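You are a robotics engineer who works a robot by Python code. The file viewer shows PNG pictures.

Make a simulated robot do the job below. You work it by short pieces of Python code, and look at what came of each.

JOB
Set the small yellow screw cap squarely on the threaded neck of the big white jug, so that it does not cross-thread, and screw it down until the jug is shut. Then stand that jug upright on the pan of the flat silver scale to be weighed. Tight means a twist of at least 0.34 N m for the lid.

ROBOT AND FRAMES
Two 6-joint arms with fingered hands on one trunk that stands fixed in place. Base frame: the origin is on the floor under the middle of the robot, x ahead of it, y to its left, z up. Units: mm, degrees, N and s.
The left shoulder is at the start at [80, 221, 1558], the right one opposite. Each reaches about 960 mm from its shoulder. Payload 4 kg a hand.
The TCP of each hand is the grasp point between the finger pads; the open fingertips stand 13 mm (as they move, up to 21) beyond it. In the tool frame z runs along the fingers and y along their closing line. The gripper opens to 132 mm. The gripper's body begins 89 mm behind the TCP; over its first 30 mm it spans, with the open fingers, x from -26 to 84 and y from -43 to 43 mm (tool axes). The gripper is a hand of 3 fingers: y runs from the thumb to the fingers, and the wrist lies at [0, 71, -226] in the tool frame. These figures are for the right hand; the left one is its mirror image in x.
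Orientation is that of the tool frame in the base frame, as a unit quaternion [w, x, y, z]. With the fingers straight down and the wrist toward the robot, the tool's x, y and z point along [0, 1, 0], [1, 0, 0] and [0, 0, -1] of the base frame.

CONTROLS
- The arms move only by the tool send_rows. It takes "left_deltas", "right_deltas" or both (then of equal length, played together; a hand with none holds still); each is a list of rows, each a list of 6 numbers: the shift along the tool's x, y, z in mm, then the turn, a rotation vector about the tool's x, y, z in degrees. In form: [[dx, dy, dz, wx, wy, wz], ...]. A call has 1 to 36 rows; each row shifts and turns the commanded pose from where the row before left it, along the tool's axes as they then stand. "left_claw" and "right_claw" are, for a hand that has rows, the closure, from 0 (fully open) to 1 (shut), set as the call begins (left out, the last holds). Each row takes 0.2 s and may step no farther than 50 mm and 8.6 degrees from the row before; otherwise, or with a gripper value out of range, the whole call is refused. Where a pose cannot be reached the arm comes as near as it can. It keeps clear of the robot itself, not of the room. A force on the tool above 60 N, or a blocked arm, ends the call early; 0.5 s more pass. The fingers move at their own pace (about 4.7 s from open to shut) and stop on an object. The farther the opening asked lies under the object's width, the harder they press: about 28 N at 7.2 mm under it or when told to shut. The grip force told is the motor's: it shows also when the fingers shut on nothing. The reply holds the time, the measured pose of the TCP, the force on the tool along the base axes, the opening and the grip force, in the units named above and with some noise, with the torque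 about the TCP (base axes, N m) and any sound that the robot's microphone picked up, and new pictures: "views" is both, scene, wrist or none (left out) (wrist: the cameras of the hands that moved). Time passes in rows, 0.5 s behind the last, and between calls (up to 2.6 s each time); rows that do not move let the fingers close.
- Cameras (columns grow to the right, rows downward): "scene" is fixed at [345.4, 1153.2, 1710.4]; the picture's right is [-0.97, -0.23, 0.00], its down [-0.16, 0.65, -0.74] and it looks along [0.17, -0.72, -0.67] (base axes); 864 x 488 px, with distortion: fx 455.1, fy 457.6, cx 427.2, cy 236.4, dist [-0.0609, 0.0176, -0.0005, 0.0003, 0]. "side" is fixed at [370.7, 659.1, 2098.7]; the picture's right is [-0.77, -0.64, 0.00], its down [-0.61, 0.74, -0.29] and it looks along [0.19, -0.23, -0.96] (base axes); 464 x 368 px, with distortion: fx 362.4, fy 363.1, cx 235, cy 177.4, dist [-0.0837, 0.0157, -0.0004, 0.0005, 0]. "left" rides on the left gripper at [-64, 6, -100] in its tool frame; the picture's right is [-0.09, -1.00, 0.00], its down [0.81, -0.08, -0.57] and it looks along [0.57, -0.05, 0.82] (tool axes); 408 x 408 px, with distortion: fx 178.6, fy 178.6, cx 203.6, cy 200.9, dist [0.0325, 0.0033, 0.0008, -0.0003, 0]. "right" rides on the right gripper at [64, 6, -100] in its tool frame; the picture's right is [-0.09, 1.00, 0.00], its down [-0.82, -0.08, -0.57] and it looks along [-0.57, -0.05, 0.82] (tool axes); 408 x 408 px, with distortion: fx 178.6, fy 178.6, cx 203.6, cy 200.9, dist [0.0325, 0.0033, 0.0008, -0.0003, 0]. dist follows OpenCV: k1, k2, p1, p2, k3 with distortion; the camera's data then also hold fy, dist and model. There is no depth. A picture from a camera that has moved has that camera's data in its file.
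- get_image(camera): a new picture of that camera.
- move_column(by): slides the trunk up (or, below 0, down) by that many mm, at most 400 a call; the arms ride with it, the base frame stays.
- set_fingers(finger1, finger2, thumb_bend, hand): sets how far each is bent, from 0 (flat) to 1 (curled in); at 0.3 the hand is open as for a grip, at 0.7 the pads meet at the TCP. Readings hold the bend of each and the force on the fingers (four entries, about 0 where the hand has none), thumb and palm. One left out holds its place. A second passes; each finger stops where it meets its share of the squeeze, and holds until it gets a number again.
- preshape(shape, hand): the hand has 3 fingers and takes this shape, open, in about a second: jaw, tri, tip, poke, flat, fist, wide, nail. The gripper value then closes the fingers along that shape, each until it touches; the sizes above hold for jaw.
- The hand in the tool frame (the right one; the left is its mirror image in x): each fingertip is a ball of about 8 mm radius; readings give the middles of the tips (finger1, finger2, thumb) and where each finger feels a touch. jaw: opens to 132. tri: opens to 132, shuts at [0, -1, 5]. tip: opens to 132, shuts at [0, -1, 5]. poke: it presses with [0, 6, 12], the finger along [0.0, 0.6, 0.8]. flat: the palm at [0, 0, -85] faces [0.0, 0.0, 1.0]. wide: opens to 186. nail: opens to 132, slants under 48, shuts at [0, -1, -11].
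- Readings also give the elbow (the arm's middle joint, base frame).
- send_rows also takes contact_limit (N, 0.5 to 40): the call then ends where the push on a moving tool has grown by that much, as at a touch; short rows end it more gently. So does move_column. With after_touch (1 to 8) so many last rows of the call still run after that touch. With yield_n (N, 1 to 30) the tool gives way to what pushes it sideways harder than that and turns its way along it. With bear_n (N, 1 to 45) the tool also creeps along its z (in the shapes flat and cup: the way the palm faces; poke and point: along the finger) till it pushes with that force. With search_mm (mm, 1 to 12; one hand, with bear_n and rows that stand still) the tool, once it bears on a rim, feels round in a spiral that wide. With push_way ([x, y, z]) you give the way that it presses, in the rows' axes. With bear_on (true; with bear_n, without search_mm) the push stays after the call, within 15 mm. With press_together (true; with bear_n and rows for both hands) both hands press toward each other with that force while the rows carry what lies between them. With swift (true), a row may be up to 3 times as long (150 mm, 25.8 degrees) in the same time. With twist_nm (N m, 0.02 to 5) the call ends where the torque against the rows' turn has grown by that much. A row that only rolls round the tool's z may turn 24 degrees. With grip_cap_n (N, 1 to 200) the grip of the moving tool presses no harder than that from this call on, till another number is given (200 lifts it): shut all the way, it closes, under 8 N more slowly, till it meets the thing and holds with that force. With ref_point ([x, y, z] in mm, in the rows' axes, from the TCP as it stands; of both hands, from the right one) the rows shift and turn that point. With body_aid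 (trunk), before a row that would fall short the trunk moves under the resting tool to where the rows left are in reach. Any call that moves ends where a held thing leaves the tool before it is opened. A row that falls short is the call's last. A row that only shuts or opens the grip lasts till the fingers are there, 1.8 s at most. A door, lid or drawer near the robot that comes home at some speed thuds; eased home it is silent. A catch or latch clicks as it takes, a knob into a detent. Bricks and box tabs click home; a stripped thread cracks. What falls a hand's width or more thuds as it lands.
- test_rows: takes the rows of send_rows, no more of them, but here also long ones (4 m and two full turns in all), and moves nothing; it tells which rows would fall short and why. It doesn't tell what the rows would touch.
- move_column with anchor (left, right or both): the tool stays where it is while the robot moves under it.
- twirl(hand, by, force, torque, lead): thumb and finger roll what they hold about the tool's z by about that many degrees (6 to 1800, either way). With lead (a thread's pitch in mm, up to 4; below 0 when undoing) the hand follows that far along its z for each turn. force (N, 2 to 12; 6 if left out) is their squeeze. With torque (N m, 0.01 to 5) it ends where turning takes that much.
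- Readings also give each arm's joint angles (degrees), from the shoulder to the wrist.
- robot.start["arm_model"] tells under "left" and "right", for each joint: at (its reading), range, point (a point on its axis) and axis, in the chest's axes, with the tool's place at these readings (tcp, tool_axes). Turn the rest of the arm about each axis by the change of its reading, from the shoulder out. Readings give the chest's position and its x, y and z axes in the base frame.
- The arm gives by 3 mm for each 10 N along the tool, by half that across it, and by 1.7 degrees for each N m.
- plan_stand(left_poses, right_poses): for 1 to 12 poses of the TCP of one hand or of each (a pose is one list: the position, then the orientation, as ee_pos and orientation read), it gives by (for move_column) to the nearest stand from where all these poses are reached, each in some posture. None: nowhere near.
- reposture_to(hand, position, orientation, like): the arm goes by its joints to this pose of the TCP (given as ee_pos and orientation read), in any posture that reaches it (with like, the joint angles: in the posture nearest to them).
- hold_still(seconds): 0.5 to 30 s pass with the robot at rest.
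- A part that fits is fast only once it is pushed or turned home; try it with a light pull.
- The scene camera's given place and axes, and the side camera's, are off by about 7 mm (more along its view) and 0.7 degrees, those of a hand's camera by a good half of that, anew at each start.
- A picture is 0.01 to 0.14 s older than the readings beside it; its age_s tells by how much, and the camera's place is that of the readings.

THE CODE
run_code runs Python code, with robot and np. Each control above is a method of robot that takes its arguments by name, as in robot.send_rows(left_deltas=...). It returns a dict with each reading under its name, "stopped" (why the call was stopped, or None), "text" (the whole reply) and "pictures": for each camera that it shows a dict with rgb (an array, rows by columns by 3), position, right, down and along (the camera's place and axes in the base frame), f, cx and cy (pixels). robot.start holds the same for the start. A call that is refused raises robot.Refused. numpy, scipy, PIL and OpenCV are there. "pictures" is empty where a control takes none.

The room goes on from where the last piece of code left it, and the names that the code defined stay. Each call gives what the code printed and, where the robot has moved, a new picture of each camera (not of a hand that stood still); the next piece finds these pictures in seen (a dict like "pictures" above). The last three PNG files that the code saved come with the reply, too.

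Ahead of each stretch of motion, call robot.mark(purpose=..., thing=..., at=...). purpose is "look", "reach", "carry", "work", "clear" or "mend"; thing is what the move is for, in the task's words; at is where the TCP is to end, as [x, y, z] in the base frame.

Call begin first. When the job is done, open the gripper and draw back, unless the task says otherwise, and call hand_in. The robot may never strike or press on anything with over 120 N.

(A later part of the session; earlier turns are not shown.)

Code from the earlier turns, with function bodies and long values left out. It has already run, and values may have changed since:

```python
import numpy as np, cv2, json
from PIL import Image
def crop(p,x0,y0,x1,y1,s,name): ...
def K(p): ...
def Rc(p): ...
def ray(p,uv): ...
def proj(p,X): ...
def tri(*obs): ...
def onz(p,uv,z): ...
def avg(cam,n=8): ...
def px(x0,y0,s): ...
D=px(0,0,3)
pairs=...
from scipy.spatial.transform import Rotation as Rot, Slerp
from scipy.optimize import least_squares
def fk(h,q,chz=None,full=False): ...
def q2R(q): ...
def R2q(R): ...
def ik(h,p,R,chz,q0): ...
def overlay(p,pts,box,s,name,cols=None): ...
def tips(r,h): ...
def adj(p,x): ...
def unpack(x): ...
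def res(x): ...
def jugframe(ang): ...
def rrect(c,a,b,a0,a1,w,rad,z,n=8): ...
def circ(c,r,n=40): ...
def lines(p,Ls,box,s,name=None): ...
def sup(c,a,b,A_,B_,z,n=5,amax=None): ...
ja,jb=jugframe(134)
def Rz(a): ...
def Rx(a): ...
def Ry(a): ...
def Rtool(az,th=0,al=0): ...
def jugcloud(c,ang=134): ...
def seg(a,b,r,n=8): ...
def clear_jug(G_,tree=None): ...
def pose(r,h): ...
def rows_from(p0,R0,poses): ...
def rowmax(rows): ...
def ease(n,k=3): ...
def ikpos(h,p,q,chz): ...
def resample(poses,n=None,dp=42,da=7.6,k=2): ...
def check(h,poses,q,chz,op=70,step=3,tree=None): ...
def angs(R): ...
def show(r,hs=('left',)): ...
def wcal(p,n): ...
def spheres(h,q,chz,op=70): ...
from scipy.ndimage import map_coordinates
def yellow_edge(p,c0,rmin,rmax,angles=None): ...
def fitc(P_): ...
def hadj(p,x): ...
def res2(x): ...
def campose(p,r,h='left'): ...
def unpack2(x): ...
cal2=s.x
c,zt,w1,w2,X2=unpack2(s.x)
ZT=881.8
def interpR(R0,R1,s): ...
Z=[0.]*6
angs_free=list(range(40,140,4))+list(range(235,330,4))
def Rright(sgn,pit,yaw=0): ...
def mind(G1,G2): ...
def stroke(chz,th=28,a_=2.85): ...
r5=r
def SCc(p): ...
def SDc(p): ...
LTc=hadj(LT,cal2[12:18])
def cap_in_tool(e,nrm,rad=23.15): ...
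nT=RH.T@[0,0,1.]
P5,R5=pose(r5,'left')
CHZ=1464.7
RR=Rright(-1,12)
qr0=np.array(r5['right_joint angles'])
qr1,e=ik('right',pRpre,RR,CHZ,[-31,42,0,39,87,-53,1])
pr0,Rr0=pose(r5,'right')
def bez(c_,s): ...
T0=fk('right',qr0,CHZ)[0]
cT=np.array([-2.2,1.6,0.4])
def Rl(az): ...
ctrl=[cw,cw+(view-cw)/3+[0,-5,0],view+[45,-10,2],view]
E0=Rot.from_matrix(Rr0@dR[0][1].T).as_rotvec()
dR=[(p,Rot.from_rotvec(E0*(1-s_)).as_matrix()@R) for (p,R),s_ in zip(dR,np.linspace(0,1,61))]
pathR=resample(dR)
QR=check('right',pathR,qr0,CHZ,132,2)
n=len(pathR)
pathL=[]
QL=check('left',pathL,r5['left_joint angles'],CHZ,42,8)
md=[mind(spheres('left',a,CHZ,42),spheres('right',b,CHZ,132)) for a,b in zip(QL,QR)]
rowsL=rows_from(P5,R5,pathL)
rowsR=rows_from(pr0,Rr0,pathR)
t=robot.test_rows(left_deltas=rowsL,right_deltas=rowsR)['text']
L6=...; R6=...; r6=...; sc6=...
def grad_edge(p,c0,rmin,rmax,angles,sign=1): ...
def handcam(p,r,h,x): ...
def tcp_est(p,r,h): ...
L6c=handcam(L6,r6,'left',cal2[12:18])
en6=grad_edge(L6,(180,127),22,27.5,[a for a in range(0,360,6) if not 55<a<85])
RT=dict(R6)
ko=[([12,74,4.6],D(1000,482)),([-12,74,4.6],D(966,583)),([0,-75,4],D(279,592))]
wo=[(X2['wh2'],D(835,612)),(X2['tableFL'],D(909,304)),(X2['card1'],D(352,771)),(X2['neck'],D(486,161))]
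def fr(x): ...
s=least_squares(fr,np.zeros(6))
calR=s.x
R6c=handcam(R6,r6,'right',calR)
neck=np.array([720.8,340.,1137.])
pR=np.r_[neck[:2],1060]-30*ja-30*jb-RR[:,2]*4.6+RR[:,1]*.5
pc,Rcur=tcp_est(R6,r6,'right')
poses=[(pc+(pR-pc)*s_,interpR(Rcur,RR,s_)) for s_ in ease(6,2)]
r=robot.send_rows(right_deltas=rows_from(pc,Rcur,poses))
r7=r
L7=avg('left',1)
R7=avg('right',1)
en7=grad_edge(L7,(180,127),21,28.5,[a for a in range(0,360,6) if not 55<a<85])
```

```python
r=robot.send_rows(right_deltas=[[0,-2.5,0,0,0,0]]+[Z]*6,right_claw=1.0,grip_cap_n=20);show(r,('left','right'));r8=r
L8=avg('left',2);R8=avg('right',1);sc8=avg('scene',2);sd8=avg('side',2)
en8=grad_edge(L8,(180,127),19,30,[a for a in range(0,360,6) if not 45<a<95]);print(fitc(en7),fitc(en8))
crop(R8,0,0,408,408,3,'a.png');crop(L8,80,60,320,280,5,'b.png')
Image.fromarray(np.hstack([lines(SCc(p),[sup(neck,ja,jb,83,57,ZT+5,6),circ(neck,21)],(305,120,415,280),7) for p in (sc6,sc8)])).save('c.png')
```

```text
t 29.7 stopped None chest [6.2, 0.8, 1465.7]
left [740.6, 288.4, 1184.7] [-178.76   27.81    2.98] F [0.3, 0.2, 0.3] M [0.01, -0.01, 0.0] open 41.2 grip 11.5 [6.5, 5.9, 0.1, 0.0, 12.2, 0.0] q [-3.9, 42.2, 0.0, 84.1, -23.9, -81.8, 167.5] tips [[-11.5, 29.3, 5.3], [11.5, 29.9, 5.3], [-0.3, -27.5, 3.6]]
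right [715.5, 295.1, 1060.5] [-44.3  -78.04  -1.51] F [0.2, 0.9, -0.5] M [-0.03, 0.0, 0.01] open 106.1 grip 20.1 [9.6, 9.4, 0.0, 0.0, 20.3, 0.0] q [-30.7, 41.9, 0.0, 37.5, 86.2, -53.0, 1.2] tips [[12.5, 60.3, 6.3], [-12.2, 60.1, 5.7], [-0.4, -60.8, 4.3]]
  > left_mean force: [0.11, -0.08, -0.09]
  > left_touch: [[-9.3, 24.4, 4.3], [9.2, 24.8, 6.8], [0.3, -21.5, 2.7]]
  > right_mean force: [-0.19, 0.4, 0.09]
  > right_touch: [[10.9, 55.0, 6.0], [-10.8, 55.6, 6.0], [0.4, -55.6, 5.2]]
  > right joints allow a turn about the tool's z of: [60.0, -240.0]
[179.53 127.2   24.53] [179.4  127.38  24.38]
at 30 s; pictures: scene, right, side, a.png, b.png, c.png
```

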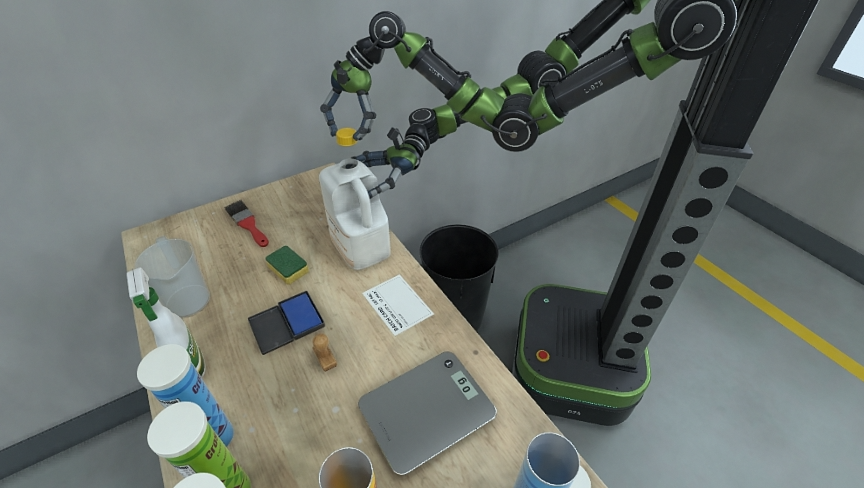

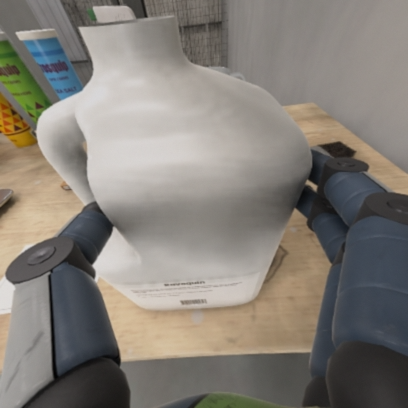

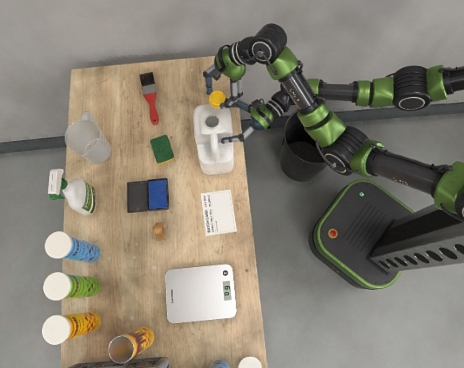

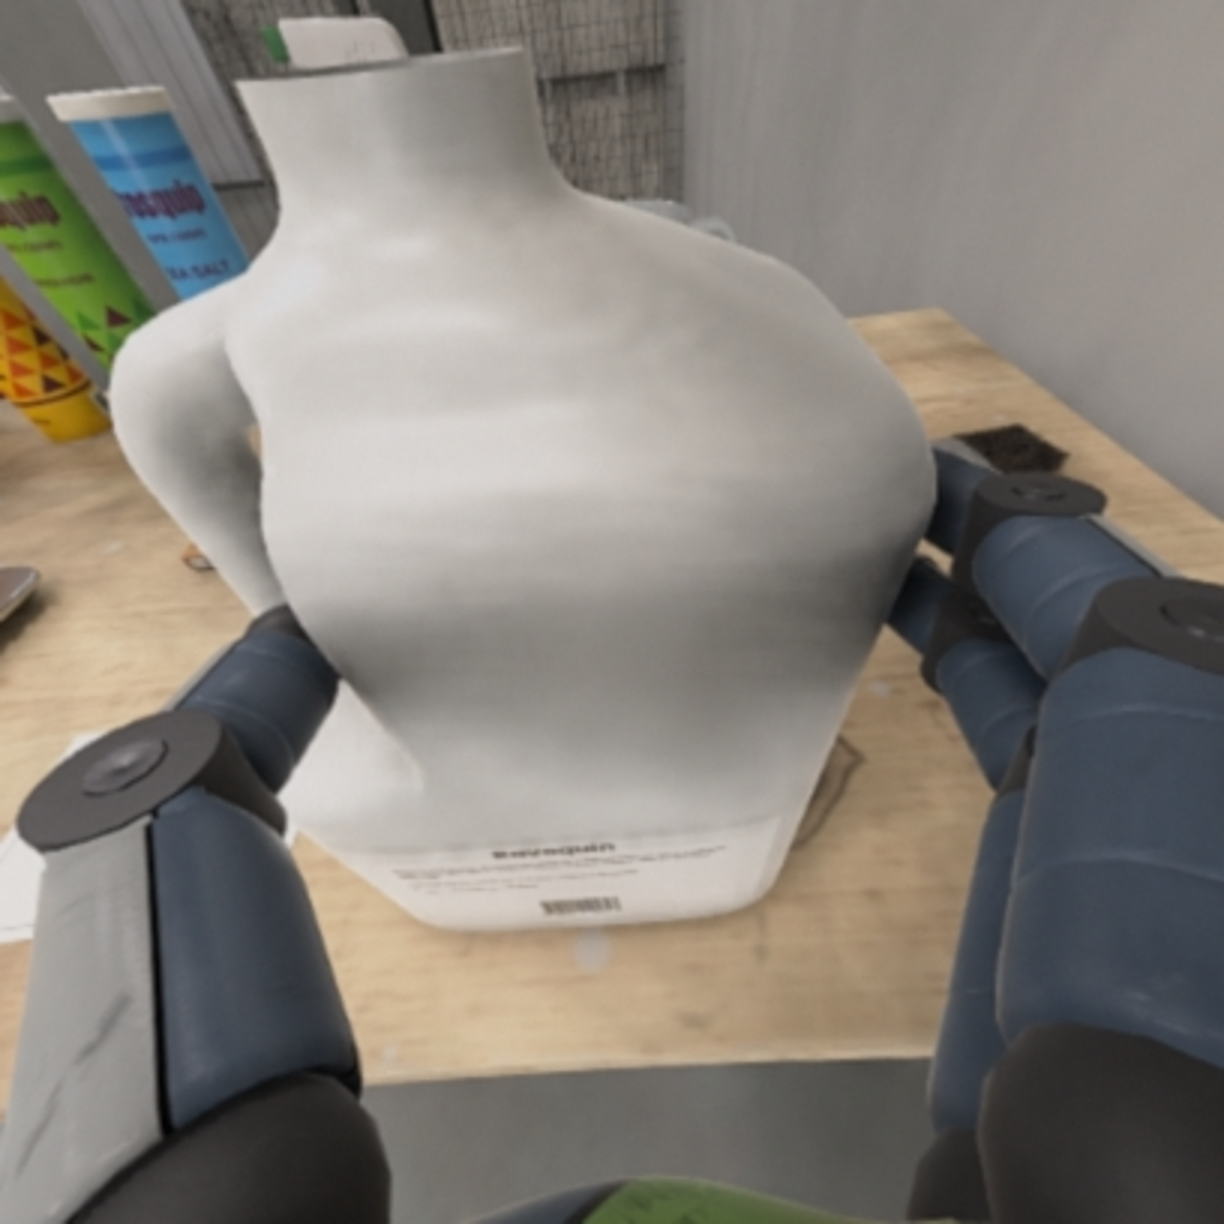

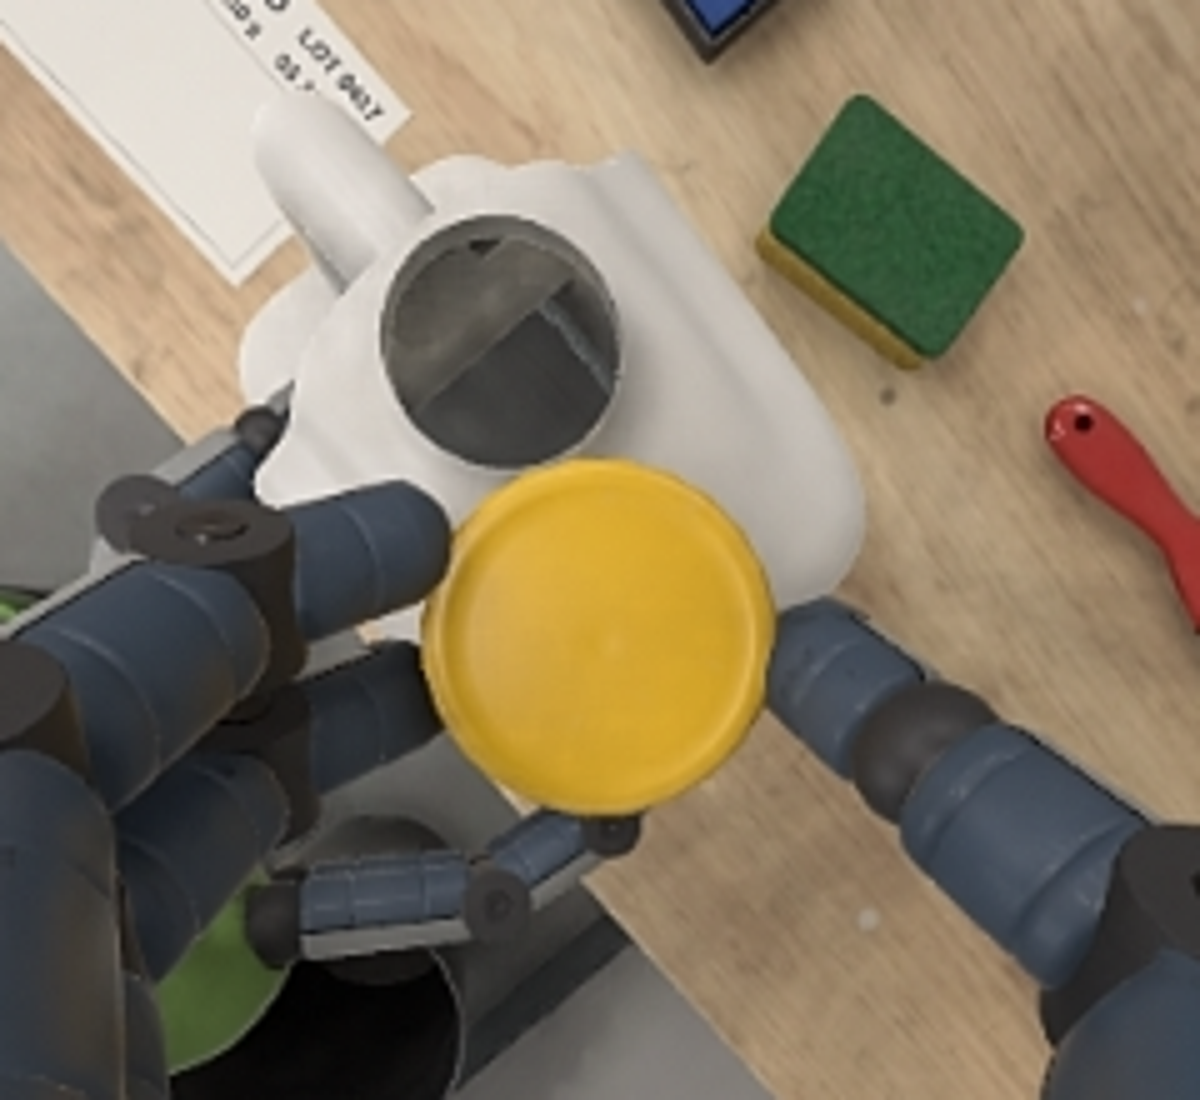

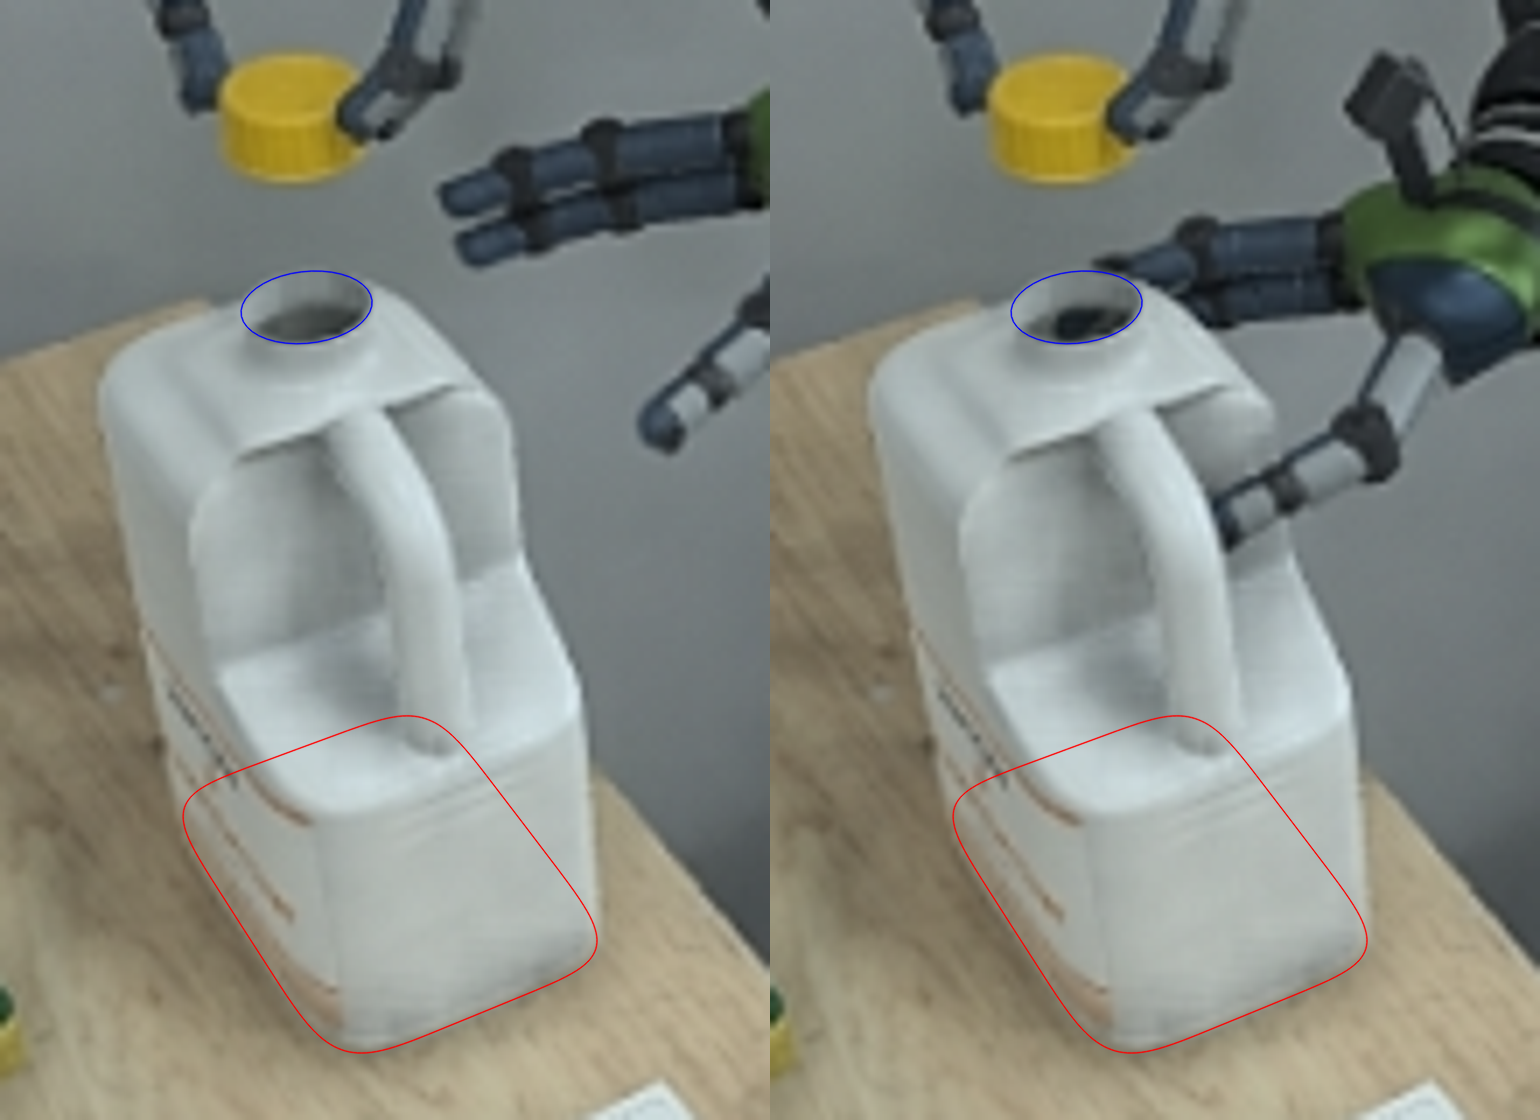

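```python
pc=np.mean([tcp_est(p,rr_,'left')[0] for p,rr_ in [(L6,r6),(L7,r7),(L8,r8)]],0);Rcur=Rl(181.1)
def camfrom(p,P_,R,T=None):
    T=T or LTc;q=dict(p);q['position']=P_+R@T['position'];q['right'],q['down'],q['along']=(R@Rc(T)).T;return q
L8c=camfrom(L8,pc,Rcur);f=fitc(np.array([onz(L8c,uv,1137)[:2] for uv in en8]));print(pc,f)
e8=yellow_edge(L8,(200,187),29,42,angs_free);print(fitc(e8),cap_in_tool(e8,nT))
neck=np.array([f[0],f[1],1137.])
cw=pc+Rcur@cT;tgt=neck+[0,0,19+5];ctrl=[cw,cw+(tgt-cw)*[.5,.5,.1],tgt+[0,0,12],tgt]
poses=[]
for s_ in ease(7,2):
    R=interpR(Rcur,Rl(184),s_);poses.append((bez(ctrl,s_)-R@cT,R))
check('left',poses,r8['left_joint angles'],CHZ,42,6)
robot.mark(purpose='carry',thing='small yellow screw cap',at=[float(neck[0]),float(neck[1]),1146.])
r=robot.send_rows(left_deltas=rows_from(pc,Rcur,poses));show(r,('left','right'));r9=r
L9=avg('left',2);R9=avg('right',2);sc9=avg('scene',2);sd9=avg('side',2)
print(poses[-1][0],tcp_est(L9,r9,'left')[0])
crop(R9,20,0,240,100,7,'a.png')
Ls=[circ(neck,21),circ(tgt+[0,0,1],22.5),circ(tgt-[0,0,19],23)]
Image.fromarray(np.hstack([lines(SCc(sc9),Ls_,(325,135,370,185),18) for Ls_ in ([],Ls)])).save('b.png')
crop(L9,80,70,320,290,5,'c.png')
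```

```text
[ 741.49  289.04 1184.83] [721.41 339.25  20.92]
[199.33 187.01  35.53] [-2.3   1.92  0.01]
0 [ 740.  294. 1184.] [ -3.  42.   0.  83. -24. -81. 167.] dq 1 e 0.0 jug fing 38 tab 280 wall 347
6 [ 723.  337. 1160.] [  1.  39.   0.  85. -23. -79. 167.] dq 0 e 0.0 jug fing 4 tab 257 wall 388
t 31.4 stopped None chest [6.1, 1.1, 1465.7]
left [723.4, 337.9, 1161.8] [-176.11   27.86    2.55] F [-0.3, -0.4, 0.2] M [-0.02, 0.0, 0.01] open 41.2 grip 12.5 [6.8, 5.9, 0.0, 0.0, 12.6, 0.0] q [0.5, 38.5, 0.0, 86.7, -23.0, -80.5, 166.8] tips [[-12.4, 28.4, 5.4], [11.5, 29.9, 5.3], [0.0, -28.3, 4.0]]
right [715.7, 295.0, 1060.5] [-44.3  -78.04  -1.51] F [-0.3, 2.5, -0.2] M [-0.02, 0.01, 0.02] open 106.1 grip 19.9 [9.5, 9.4, 0.0, 0.0, 20.5, 0.0] q [-30.7, 41.9, 0.0, 37.5, 86.2, -53.1, 1.2] tips [[12.5, 60.3, 6.3], [-12.2, 60.1, 5.7], [-0.4, -60.8, 4.3]]
  > left_touch: [[-9.5, 23.7, 3.9], [9.9, 24.4, 6.4], [0.8, -21.2, 3.1]]
  > right_touch: [[11.4, 54.7, 5.2], [-11.4, 55.3, 5.5], [0.2, -55.1, 5.0]]
  > left joints allow a turn about the tool's z of: [80.0, 0.0]
[ 723.14  337.2  1160.39] [ 723.9  338.2 1161.1]
at 31 s; pictures: scene, left, side, a.png, b.png, c.png
```

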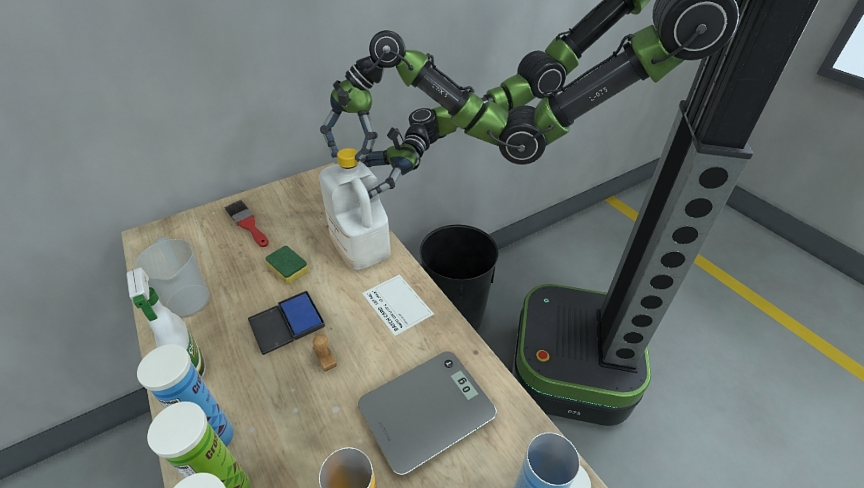

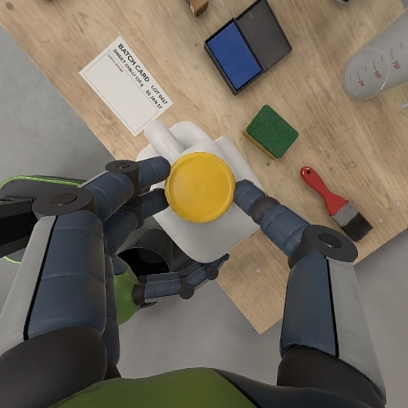

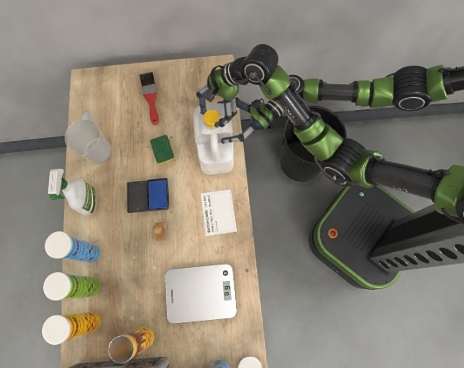

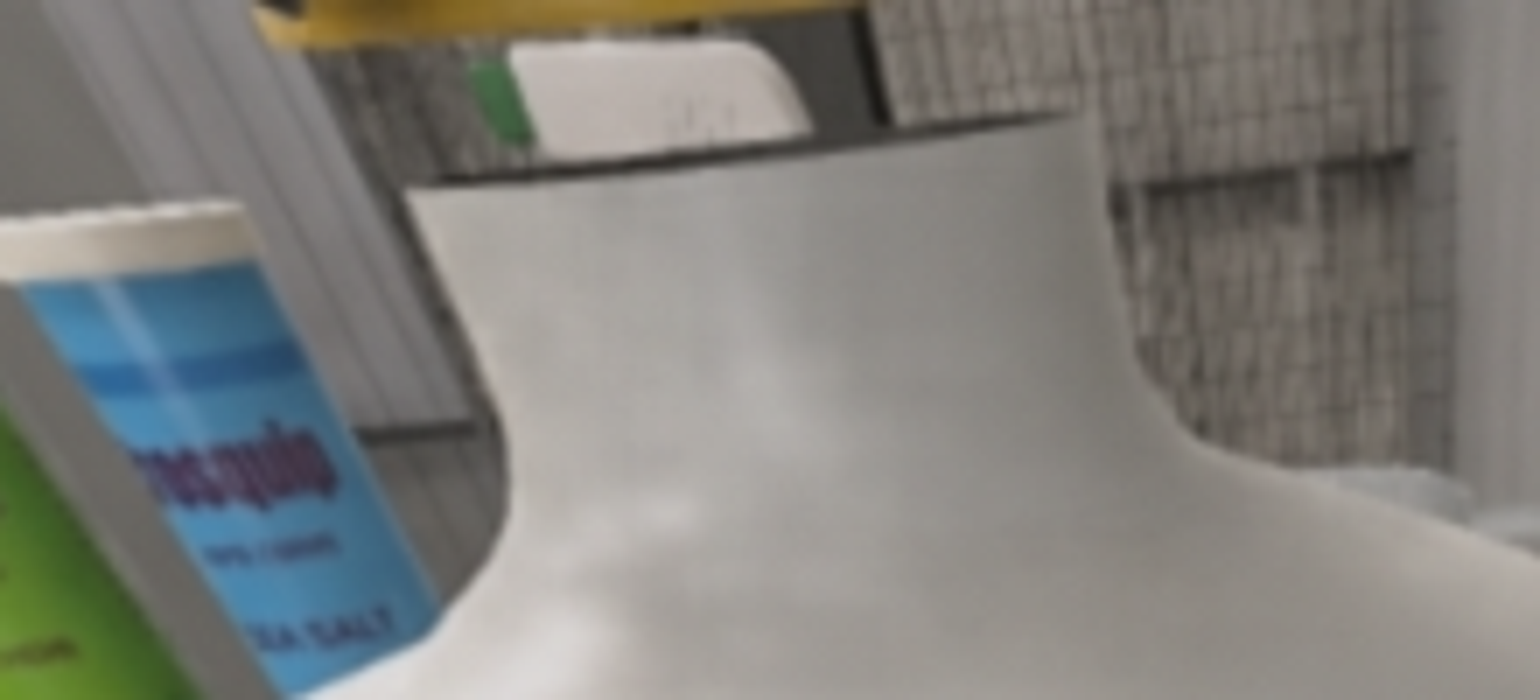

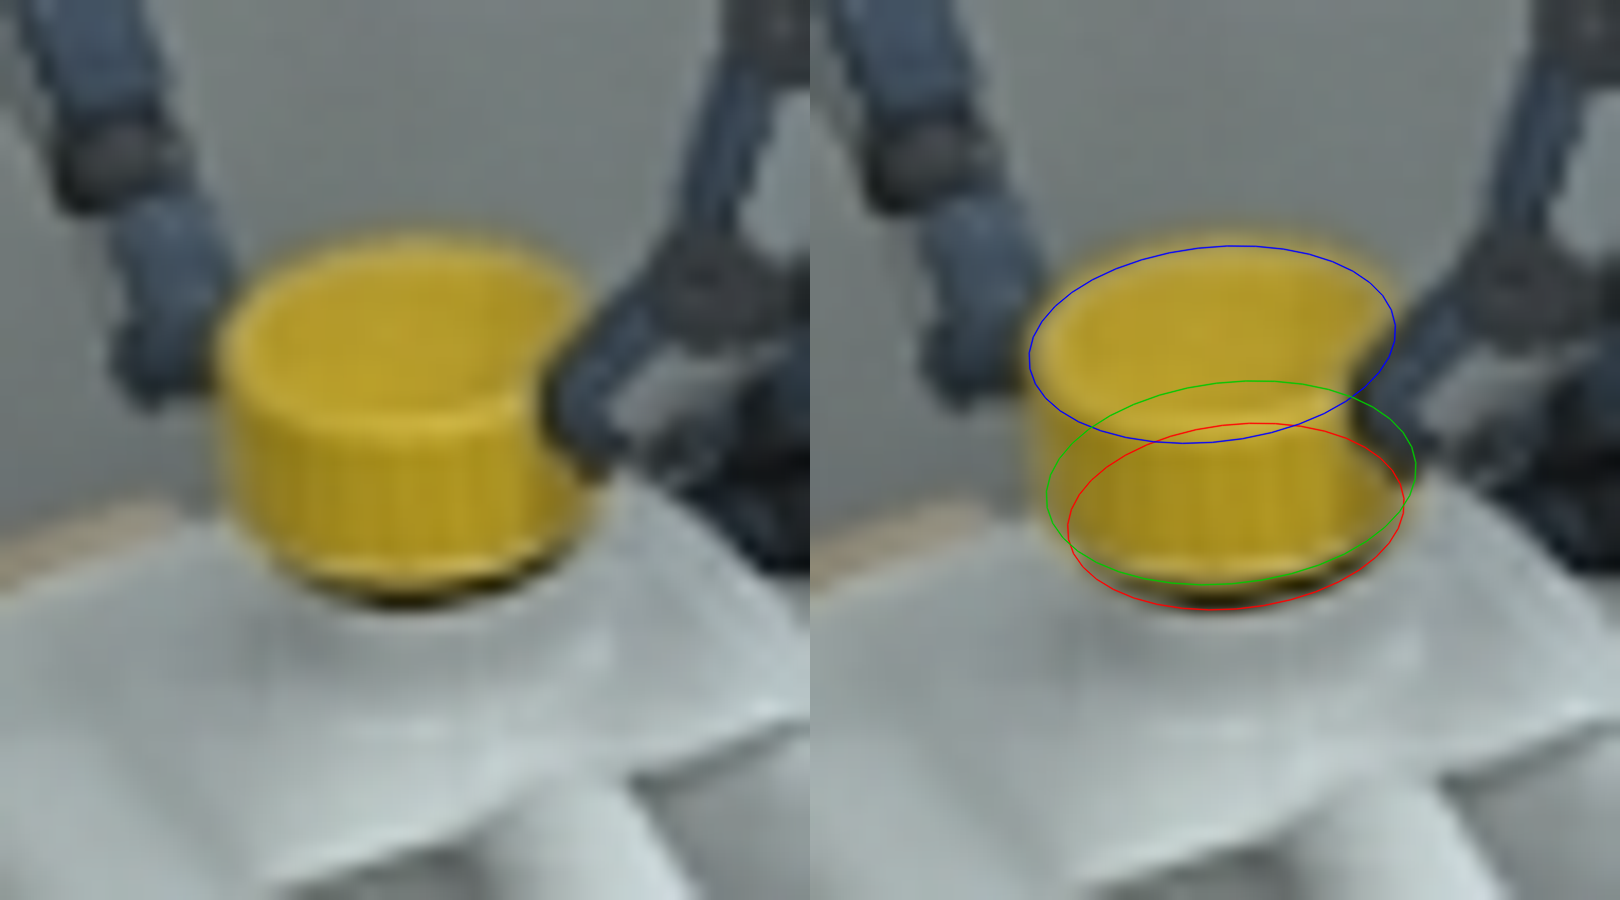

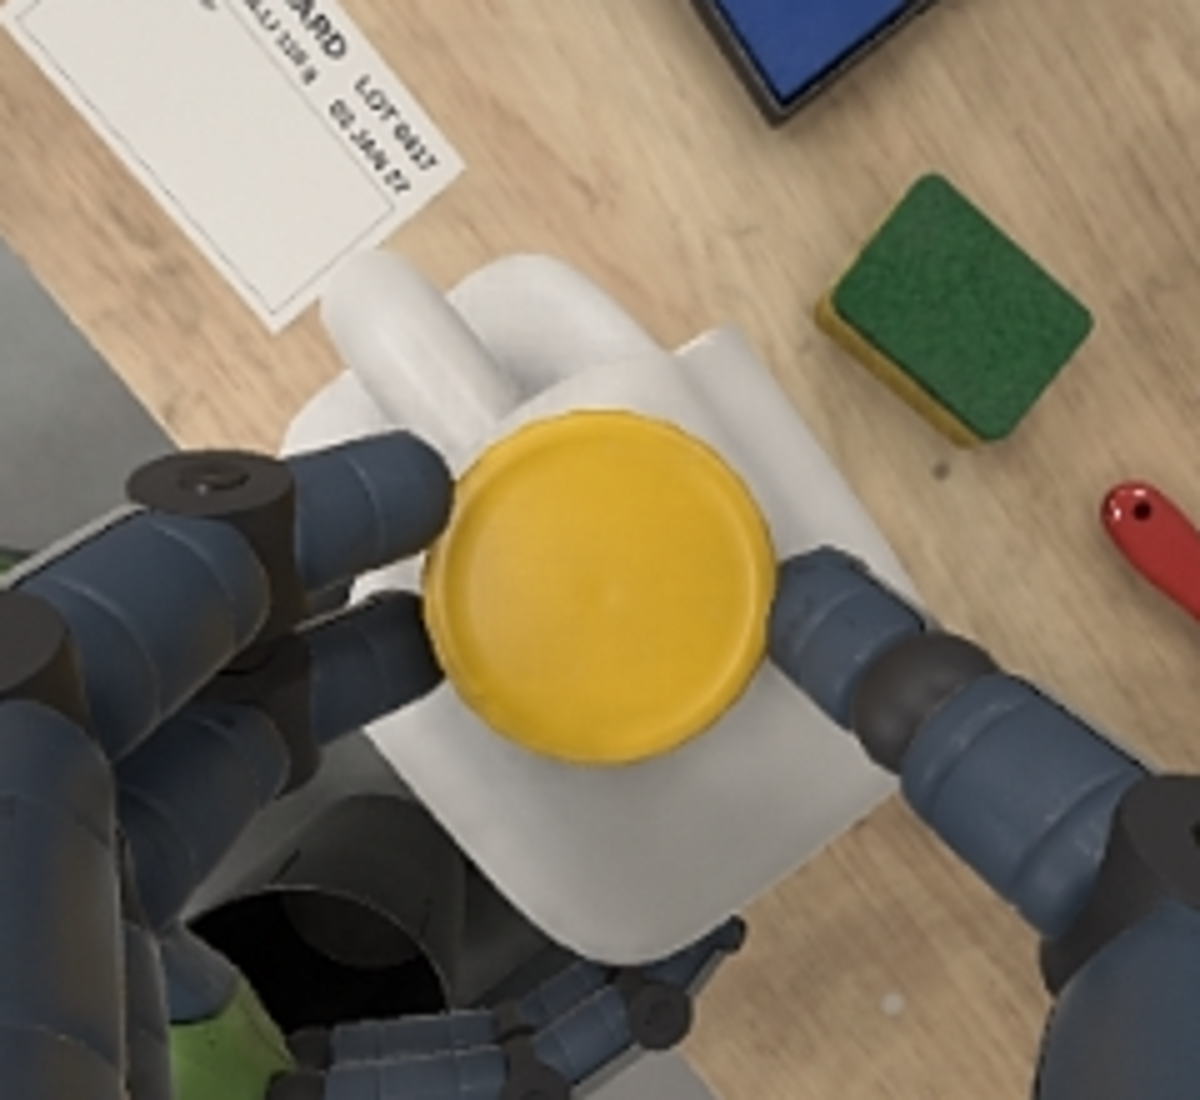

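```python
R9c=handcam(R9,r9,'right',calR);W_=px(20,0,7)
def onb(p,uv,b=0):
    o,d=ray(p,uv);P_=o+d*(((neck+b*jb)-o)@jb)/(d@jb);return np.array([(P_-neck)@ja,P_[2]])
print('neck L,R',onb(R9c,W_(403,188)),onb(R9c,W_(1092,110)))
print('cap L',onb(R9c,W_(268,42)),'far lower edge',[onb(R9c,W_(*uv),b) for uv,b in [((310,49),10),((500,34),21),((700,21),23),((860,7),20)]])
print('neck far',[onb(R9c,W_(*uv),b) for uv,b in [((560,163),17),((780,138),21),((950,119),16)]])
# jug landmarks in the left camera before/after the move -> true shift of the hand
P9=poses[-1][0];R9l=Rl(184)
L9c=camfrom(L9,P9,R9l);U8=px(80,60,5);U9=px(80,70,5)
for nme,a,b,z in [('card',U8(411,115),U9(466,168),ZT),('card1',U8(237,285),U9(275,332),ZT),('dk',U8(888,396),U9(940,470),ZT),('wh',U8(868,918),U9(891,1003),ZT),('corner',U8(630,150),U9(721,325),1085)]:
    print(nme,onz(L8c,a,z),onz(L9c,b,z))
im1=lines(L8c,[sup(neck,ja,jb,83,58,1080,6,25),circ(neck,21)],(110,70,290,270),5);im2=lines(L9c,[sup(neck,ja,jb,83,58,1080,6,25),circ(neck,21),circ(tgt,23.15)],(110,90,290,290),5)
Image.fromarray(np.hstack([im1,im2])).save('a.png')
lines(R9c,[circ(neck,21.3),circ(tgt-[0,0,19],23.3)],(20,0,240,100),7,'b.png');
Image.fromarray(np.hstack([lines(SDc(p),Ls,(195,102,230,137),22) for p in (sd8,sd9)])).save('c.png')
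```

```text
neck L,R [  23.53 1135.87] [ -21.03 1136.14]
cap L [  27.54 1141.98] far lower edge [array([  30.21, 1141.89]), array([  22.  , 1142.14]), array([   8.28, 1141.9 ]), array([  -3.98, 1141.67])]
neck far [array([  19.67, 1136.03]), array([   4.38, 1136.11]), array([  -9.35, 1136.2 ])]
card [662.62 492.51 881.8 ] [664.02 491.13 881.8 ]
card1 [593.07 416.02 881.8 ] [594.24 414.99 881.8 ]
dk [885.38 400.44 881.8 ] [885.68 400.13 881.8 ]
wh [906.07 148.51 881.8 ] [906.32 148.01 881.8 ]
corner [ 744.25  397.14 1085.  ] [ 744.26  394.36 1085.  ]
at 31 s; pictures: a.png, b.png, c.png
```

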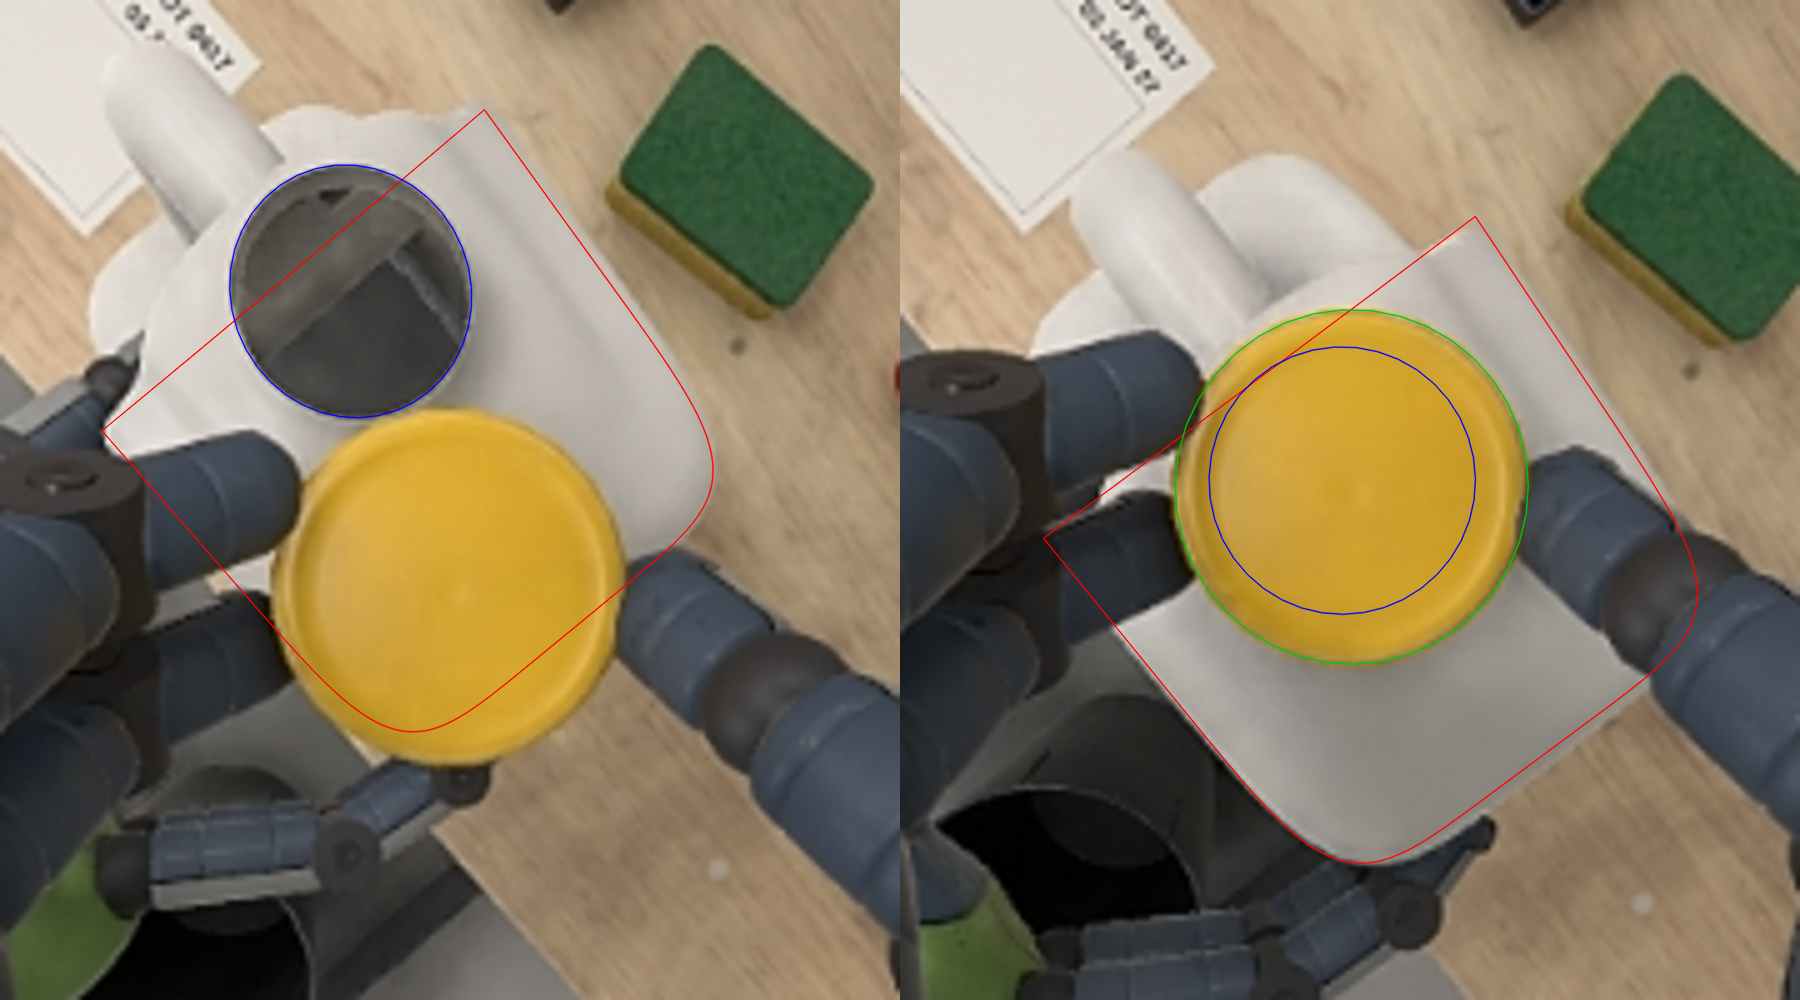

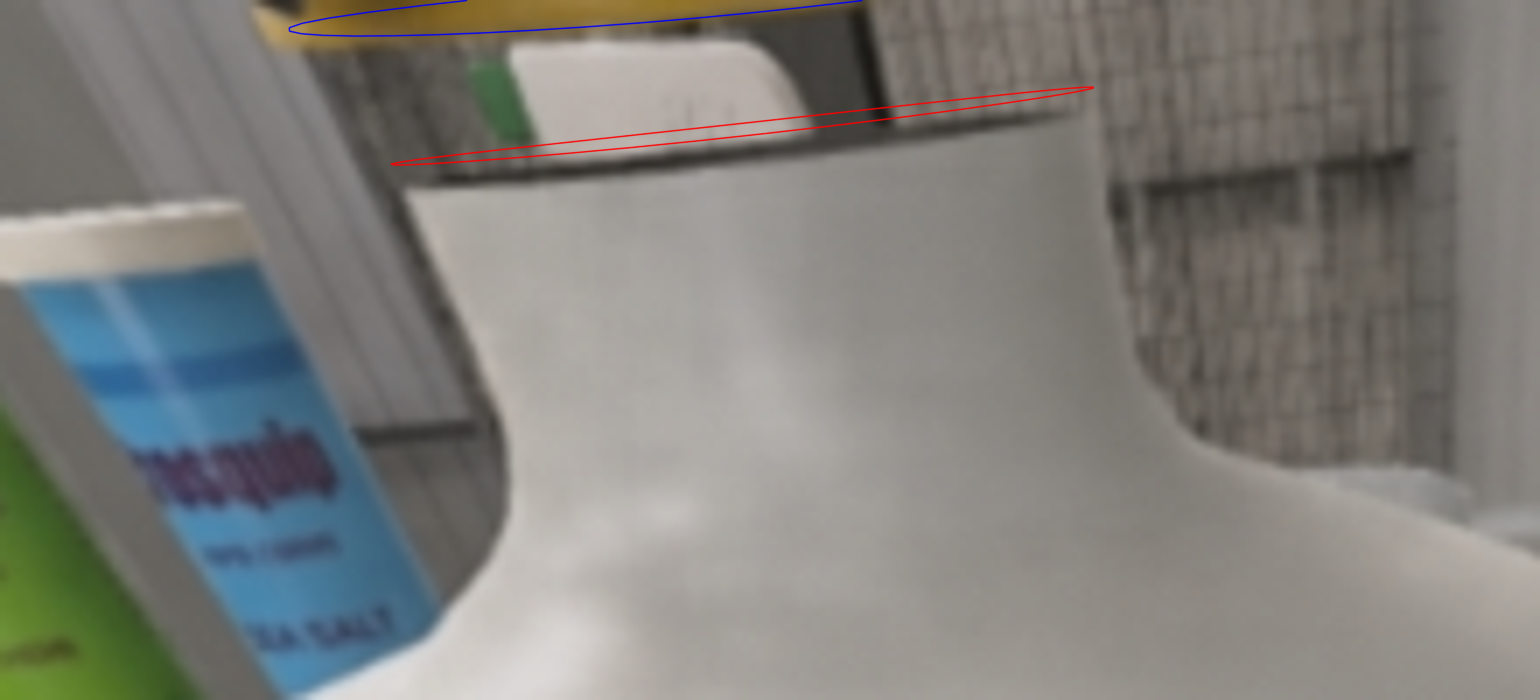

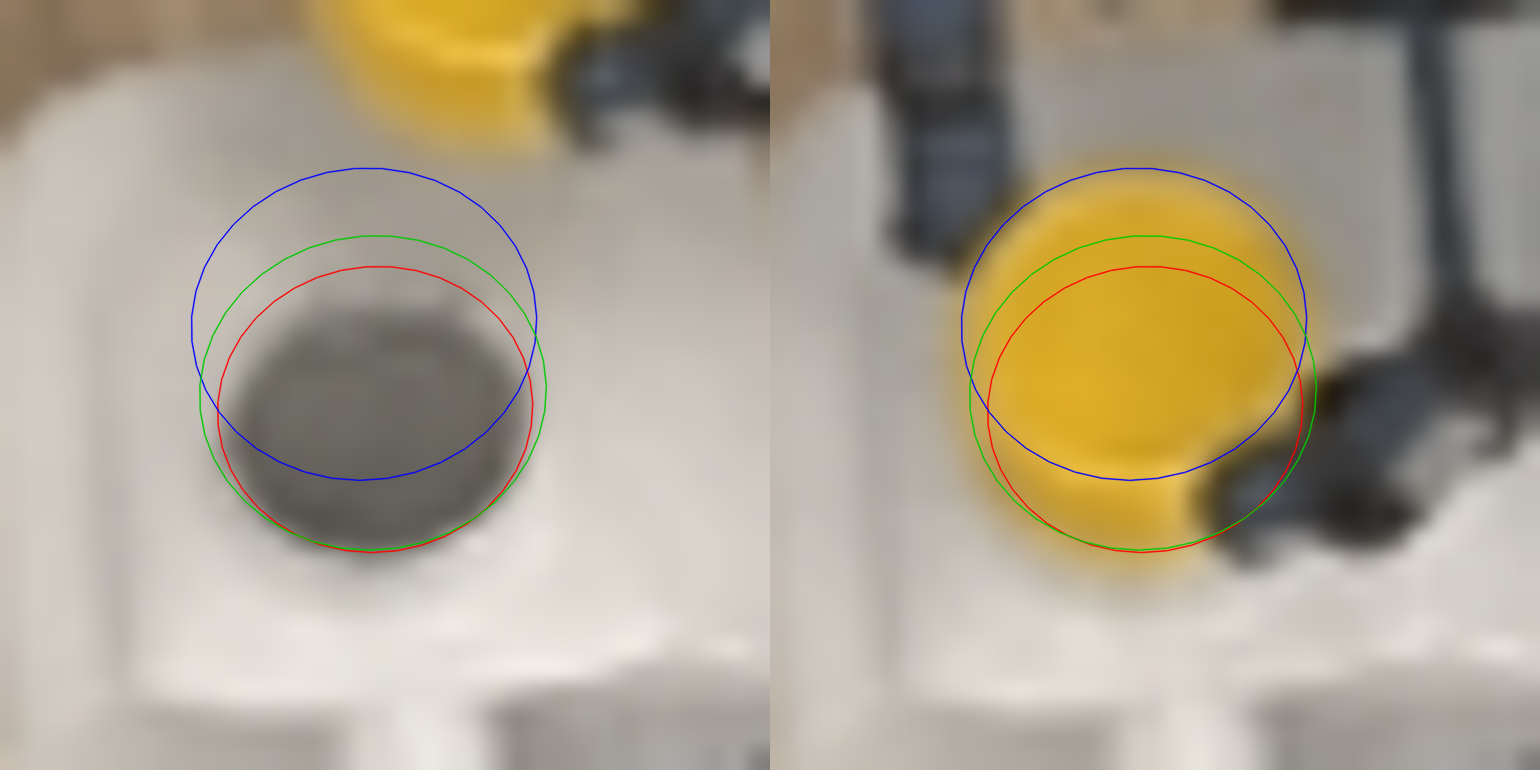

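```python
Rt=Rot.from_rotvec(np.radians(-0.8)*jb).as_matrix();print((Rt@ja)[2])
Rset=Rt@R9l;corr=-1.0*ja-0.4*jb
poses=[]
for dz in [2,4,6,8,10,12,14,16,18,20,22,24]:
    u=min(dz/4,1);R=interpR(R9l,Rset,u);poses.append((tgt+corr*u-[0,0,dz]-R@cT,R))
r=robot.send_rows(left_deltas=rows_from(P9,R9l,poses),contact_limit=3);show(r,('left','right'));r10=r
L10=avg('left',2);R10=avg('right',2);sc10=avg('scene',2)
print(tcp_est(L10,r10,'left')[0],cap_in_tool(yellow_edge(L10,(200,187),29,42,angs_free),nT))
crop(R10,20,0,240,100,7,'a.png');crop(sc10,325,135,370,185,18,'b.png');crop(L10,80,70,320,290,4,'c.png')
```

```text
-0.013962180339145272
t 33.4 stopped stopped in row 7 (left hand): the force on the tool changed by as much as was asked; the commanded pose now lies on the row's line, as far along as the tool got chest [5.7, 1.1, 1465.7]
left [723.4, 336.3, 1153.1] [-176.02   27.41    2.97] F [-1.9, 0.3, 1.3] M [-0.02, 0.08, 0.0] open 41.3 grip 12.0 [7.3, 6.3, 0.0, 0.0, 11.9, 0.0] q [0.6, 37.8, 0.0, 86.3, -22.7, -79.3, 167.5] tips [[-12.4, 28.4, 5.4], [12.0, 30.2, 4.4], [0.0, -28.3, 4.0]]
right [715.7, 294.9, 1060.5] [-44.54 -77.97  -1.45] F [0.5, 1.3, 0.1] M [0.0, 0.03, 0.04] open 105.8 grip 20.5 [9.7, 9.6, 0.0, 0.0, 20.0, 0.1] q [-30.7, 42.0, 0.0, 37.3, 86.2, -53.1, 1.1] tips [[12.5, 60.3, 6.3], [-12.5, 59.6, 4.8], [-0.4, -60.8, 4.3]]
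  > left_touch: [[-8.6, 25.1, 3.8], [9.2, 25.7, 6.7], [0.0, -20.7, 2.5]]
  > right_touch: [[11.4, 55.3, 5.2], [-11.1, 54.7, 5.7], [-0.1, -56.2, 5.0]]
  > left joints allow a turn about the tool's z of: [90.0, 0.0]
  > stopped in row 7 (left hand): the force on the tool changed by as much as was asked; the commanded pose now lies on the row's line, as far along as the tool got
[ 724.11  336.76 1153.03] [-1.92  1.65  0.73]
at 33 s; pictures: scene, left, side, a.png, b.png, c.png
```

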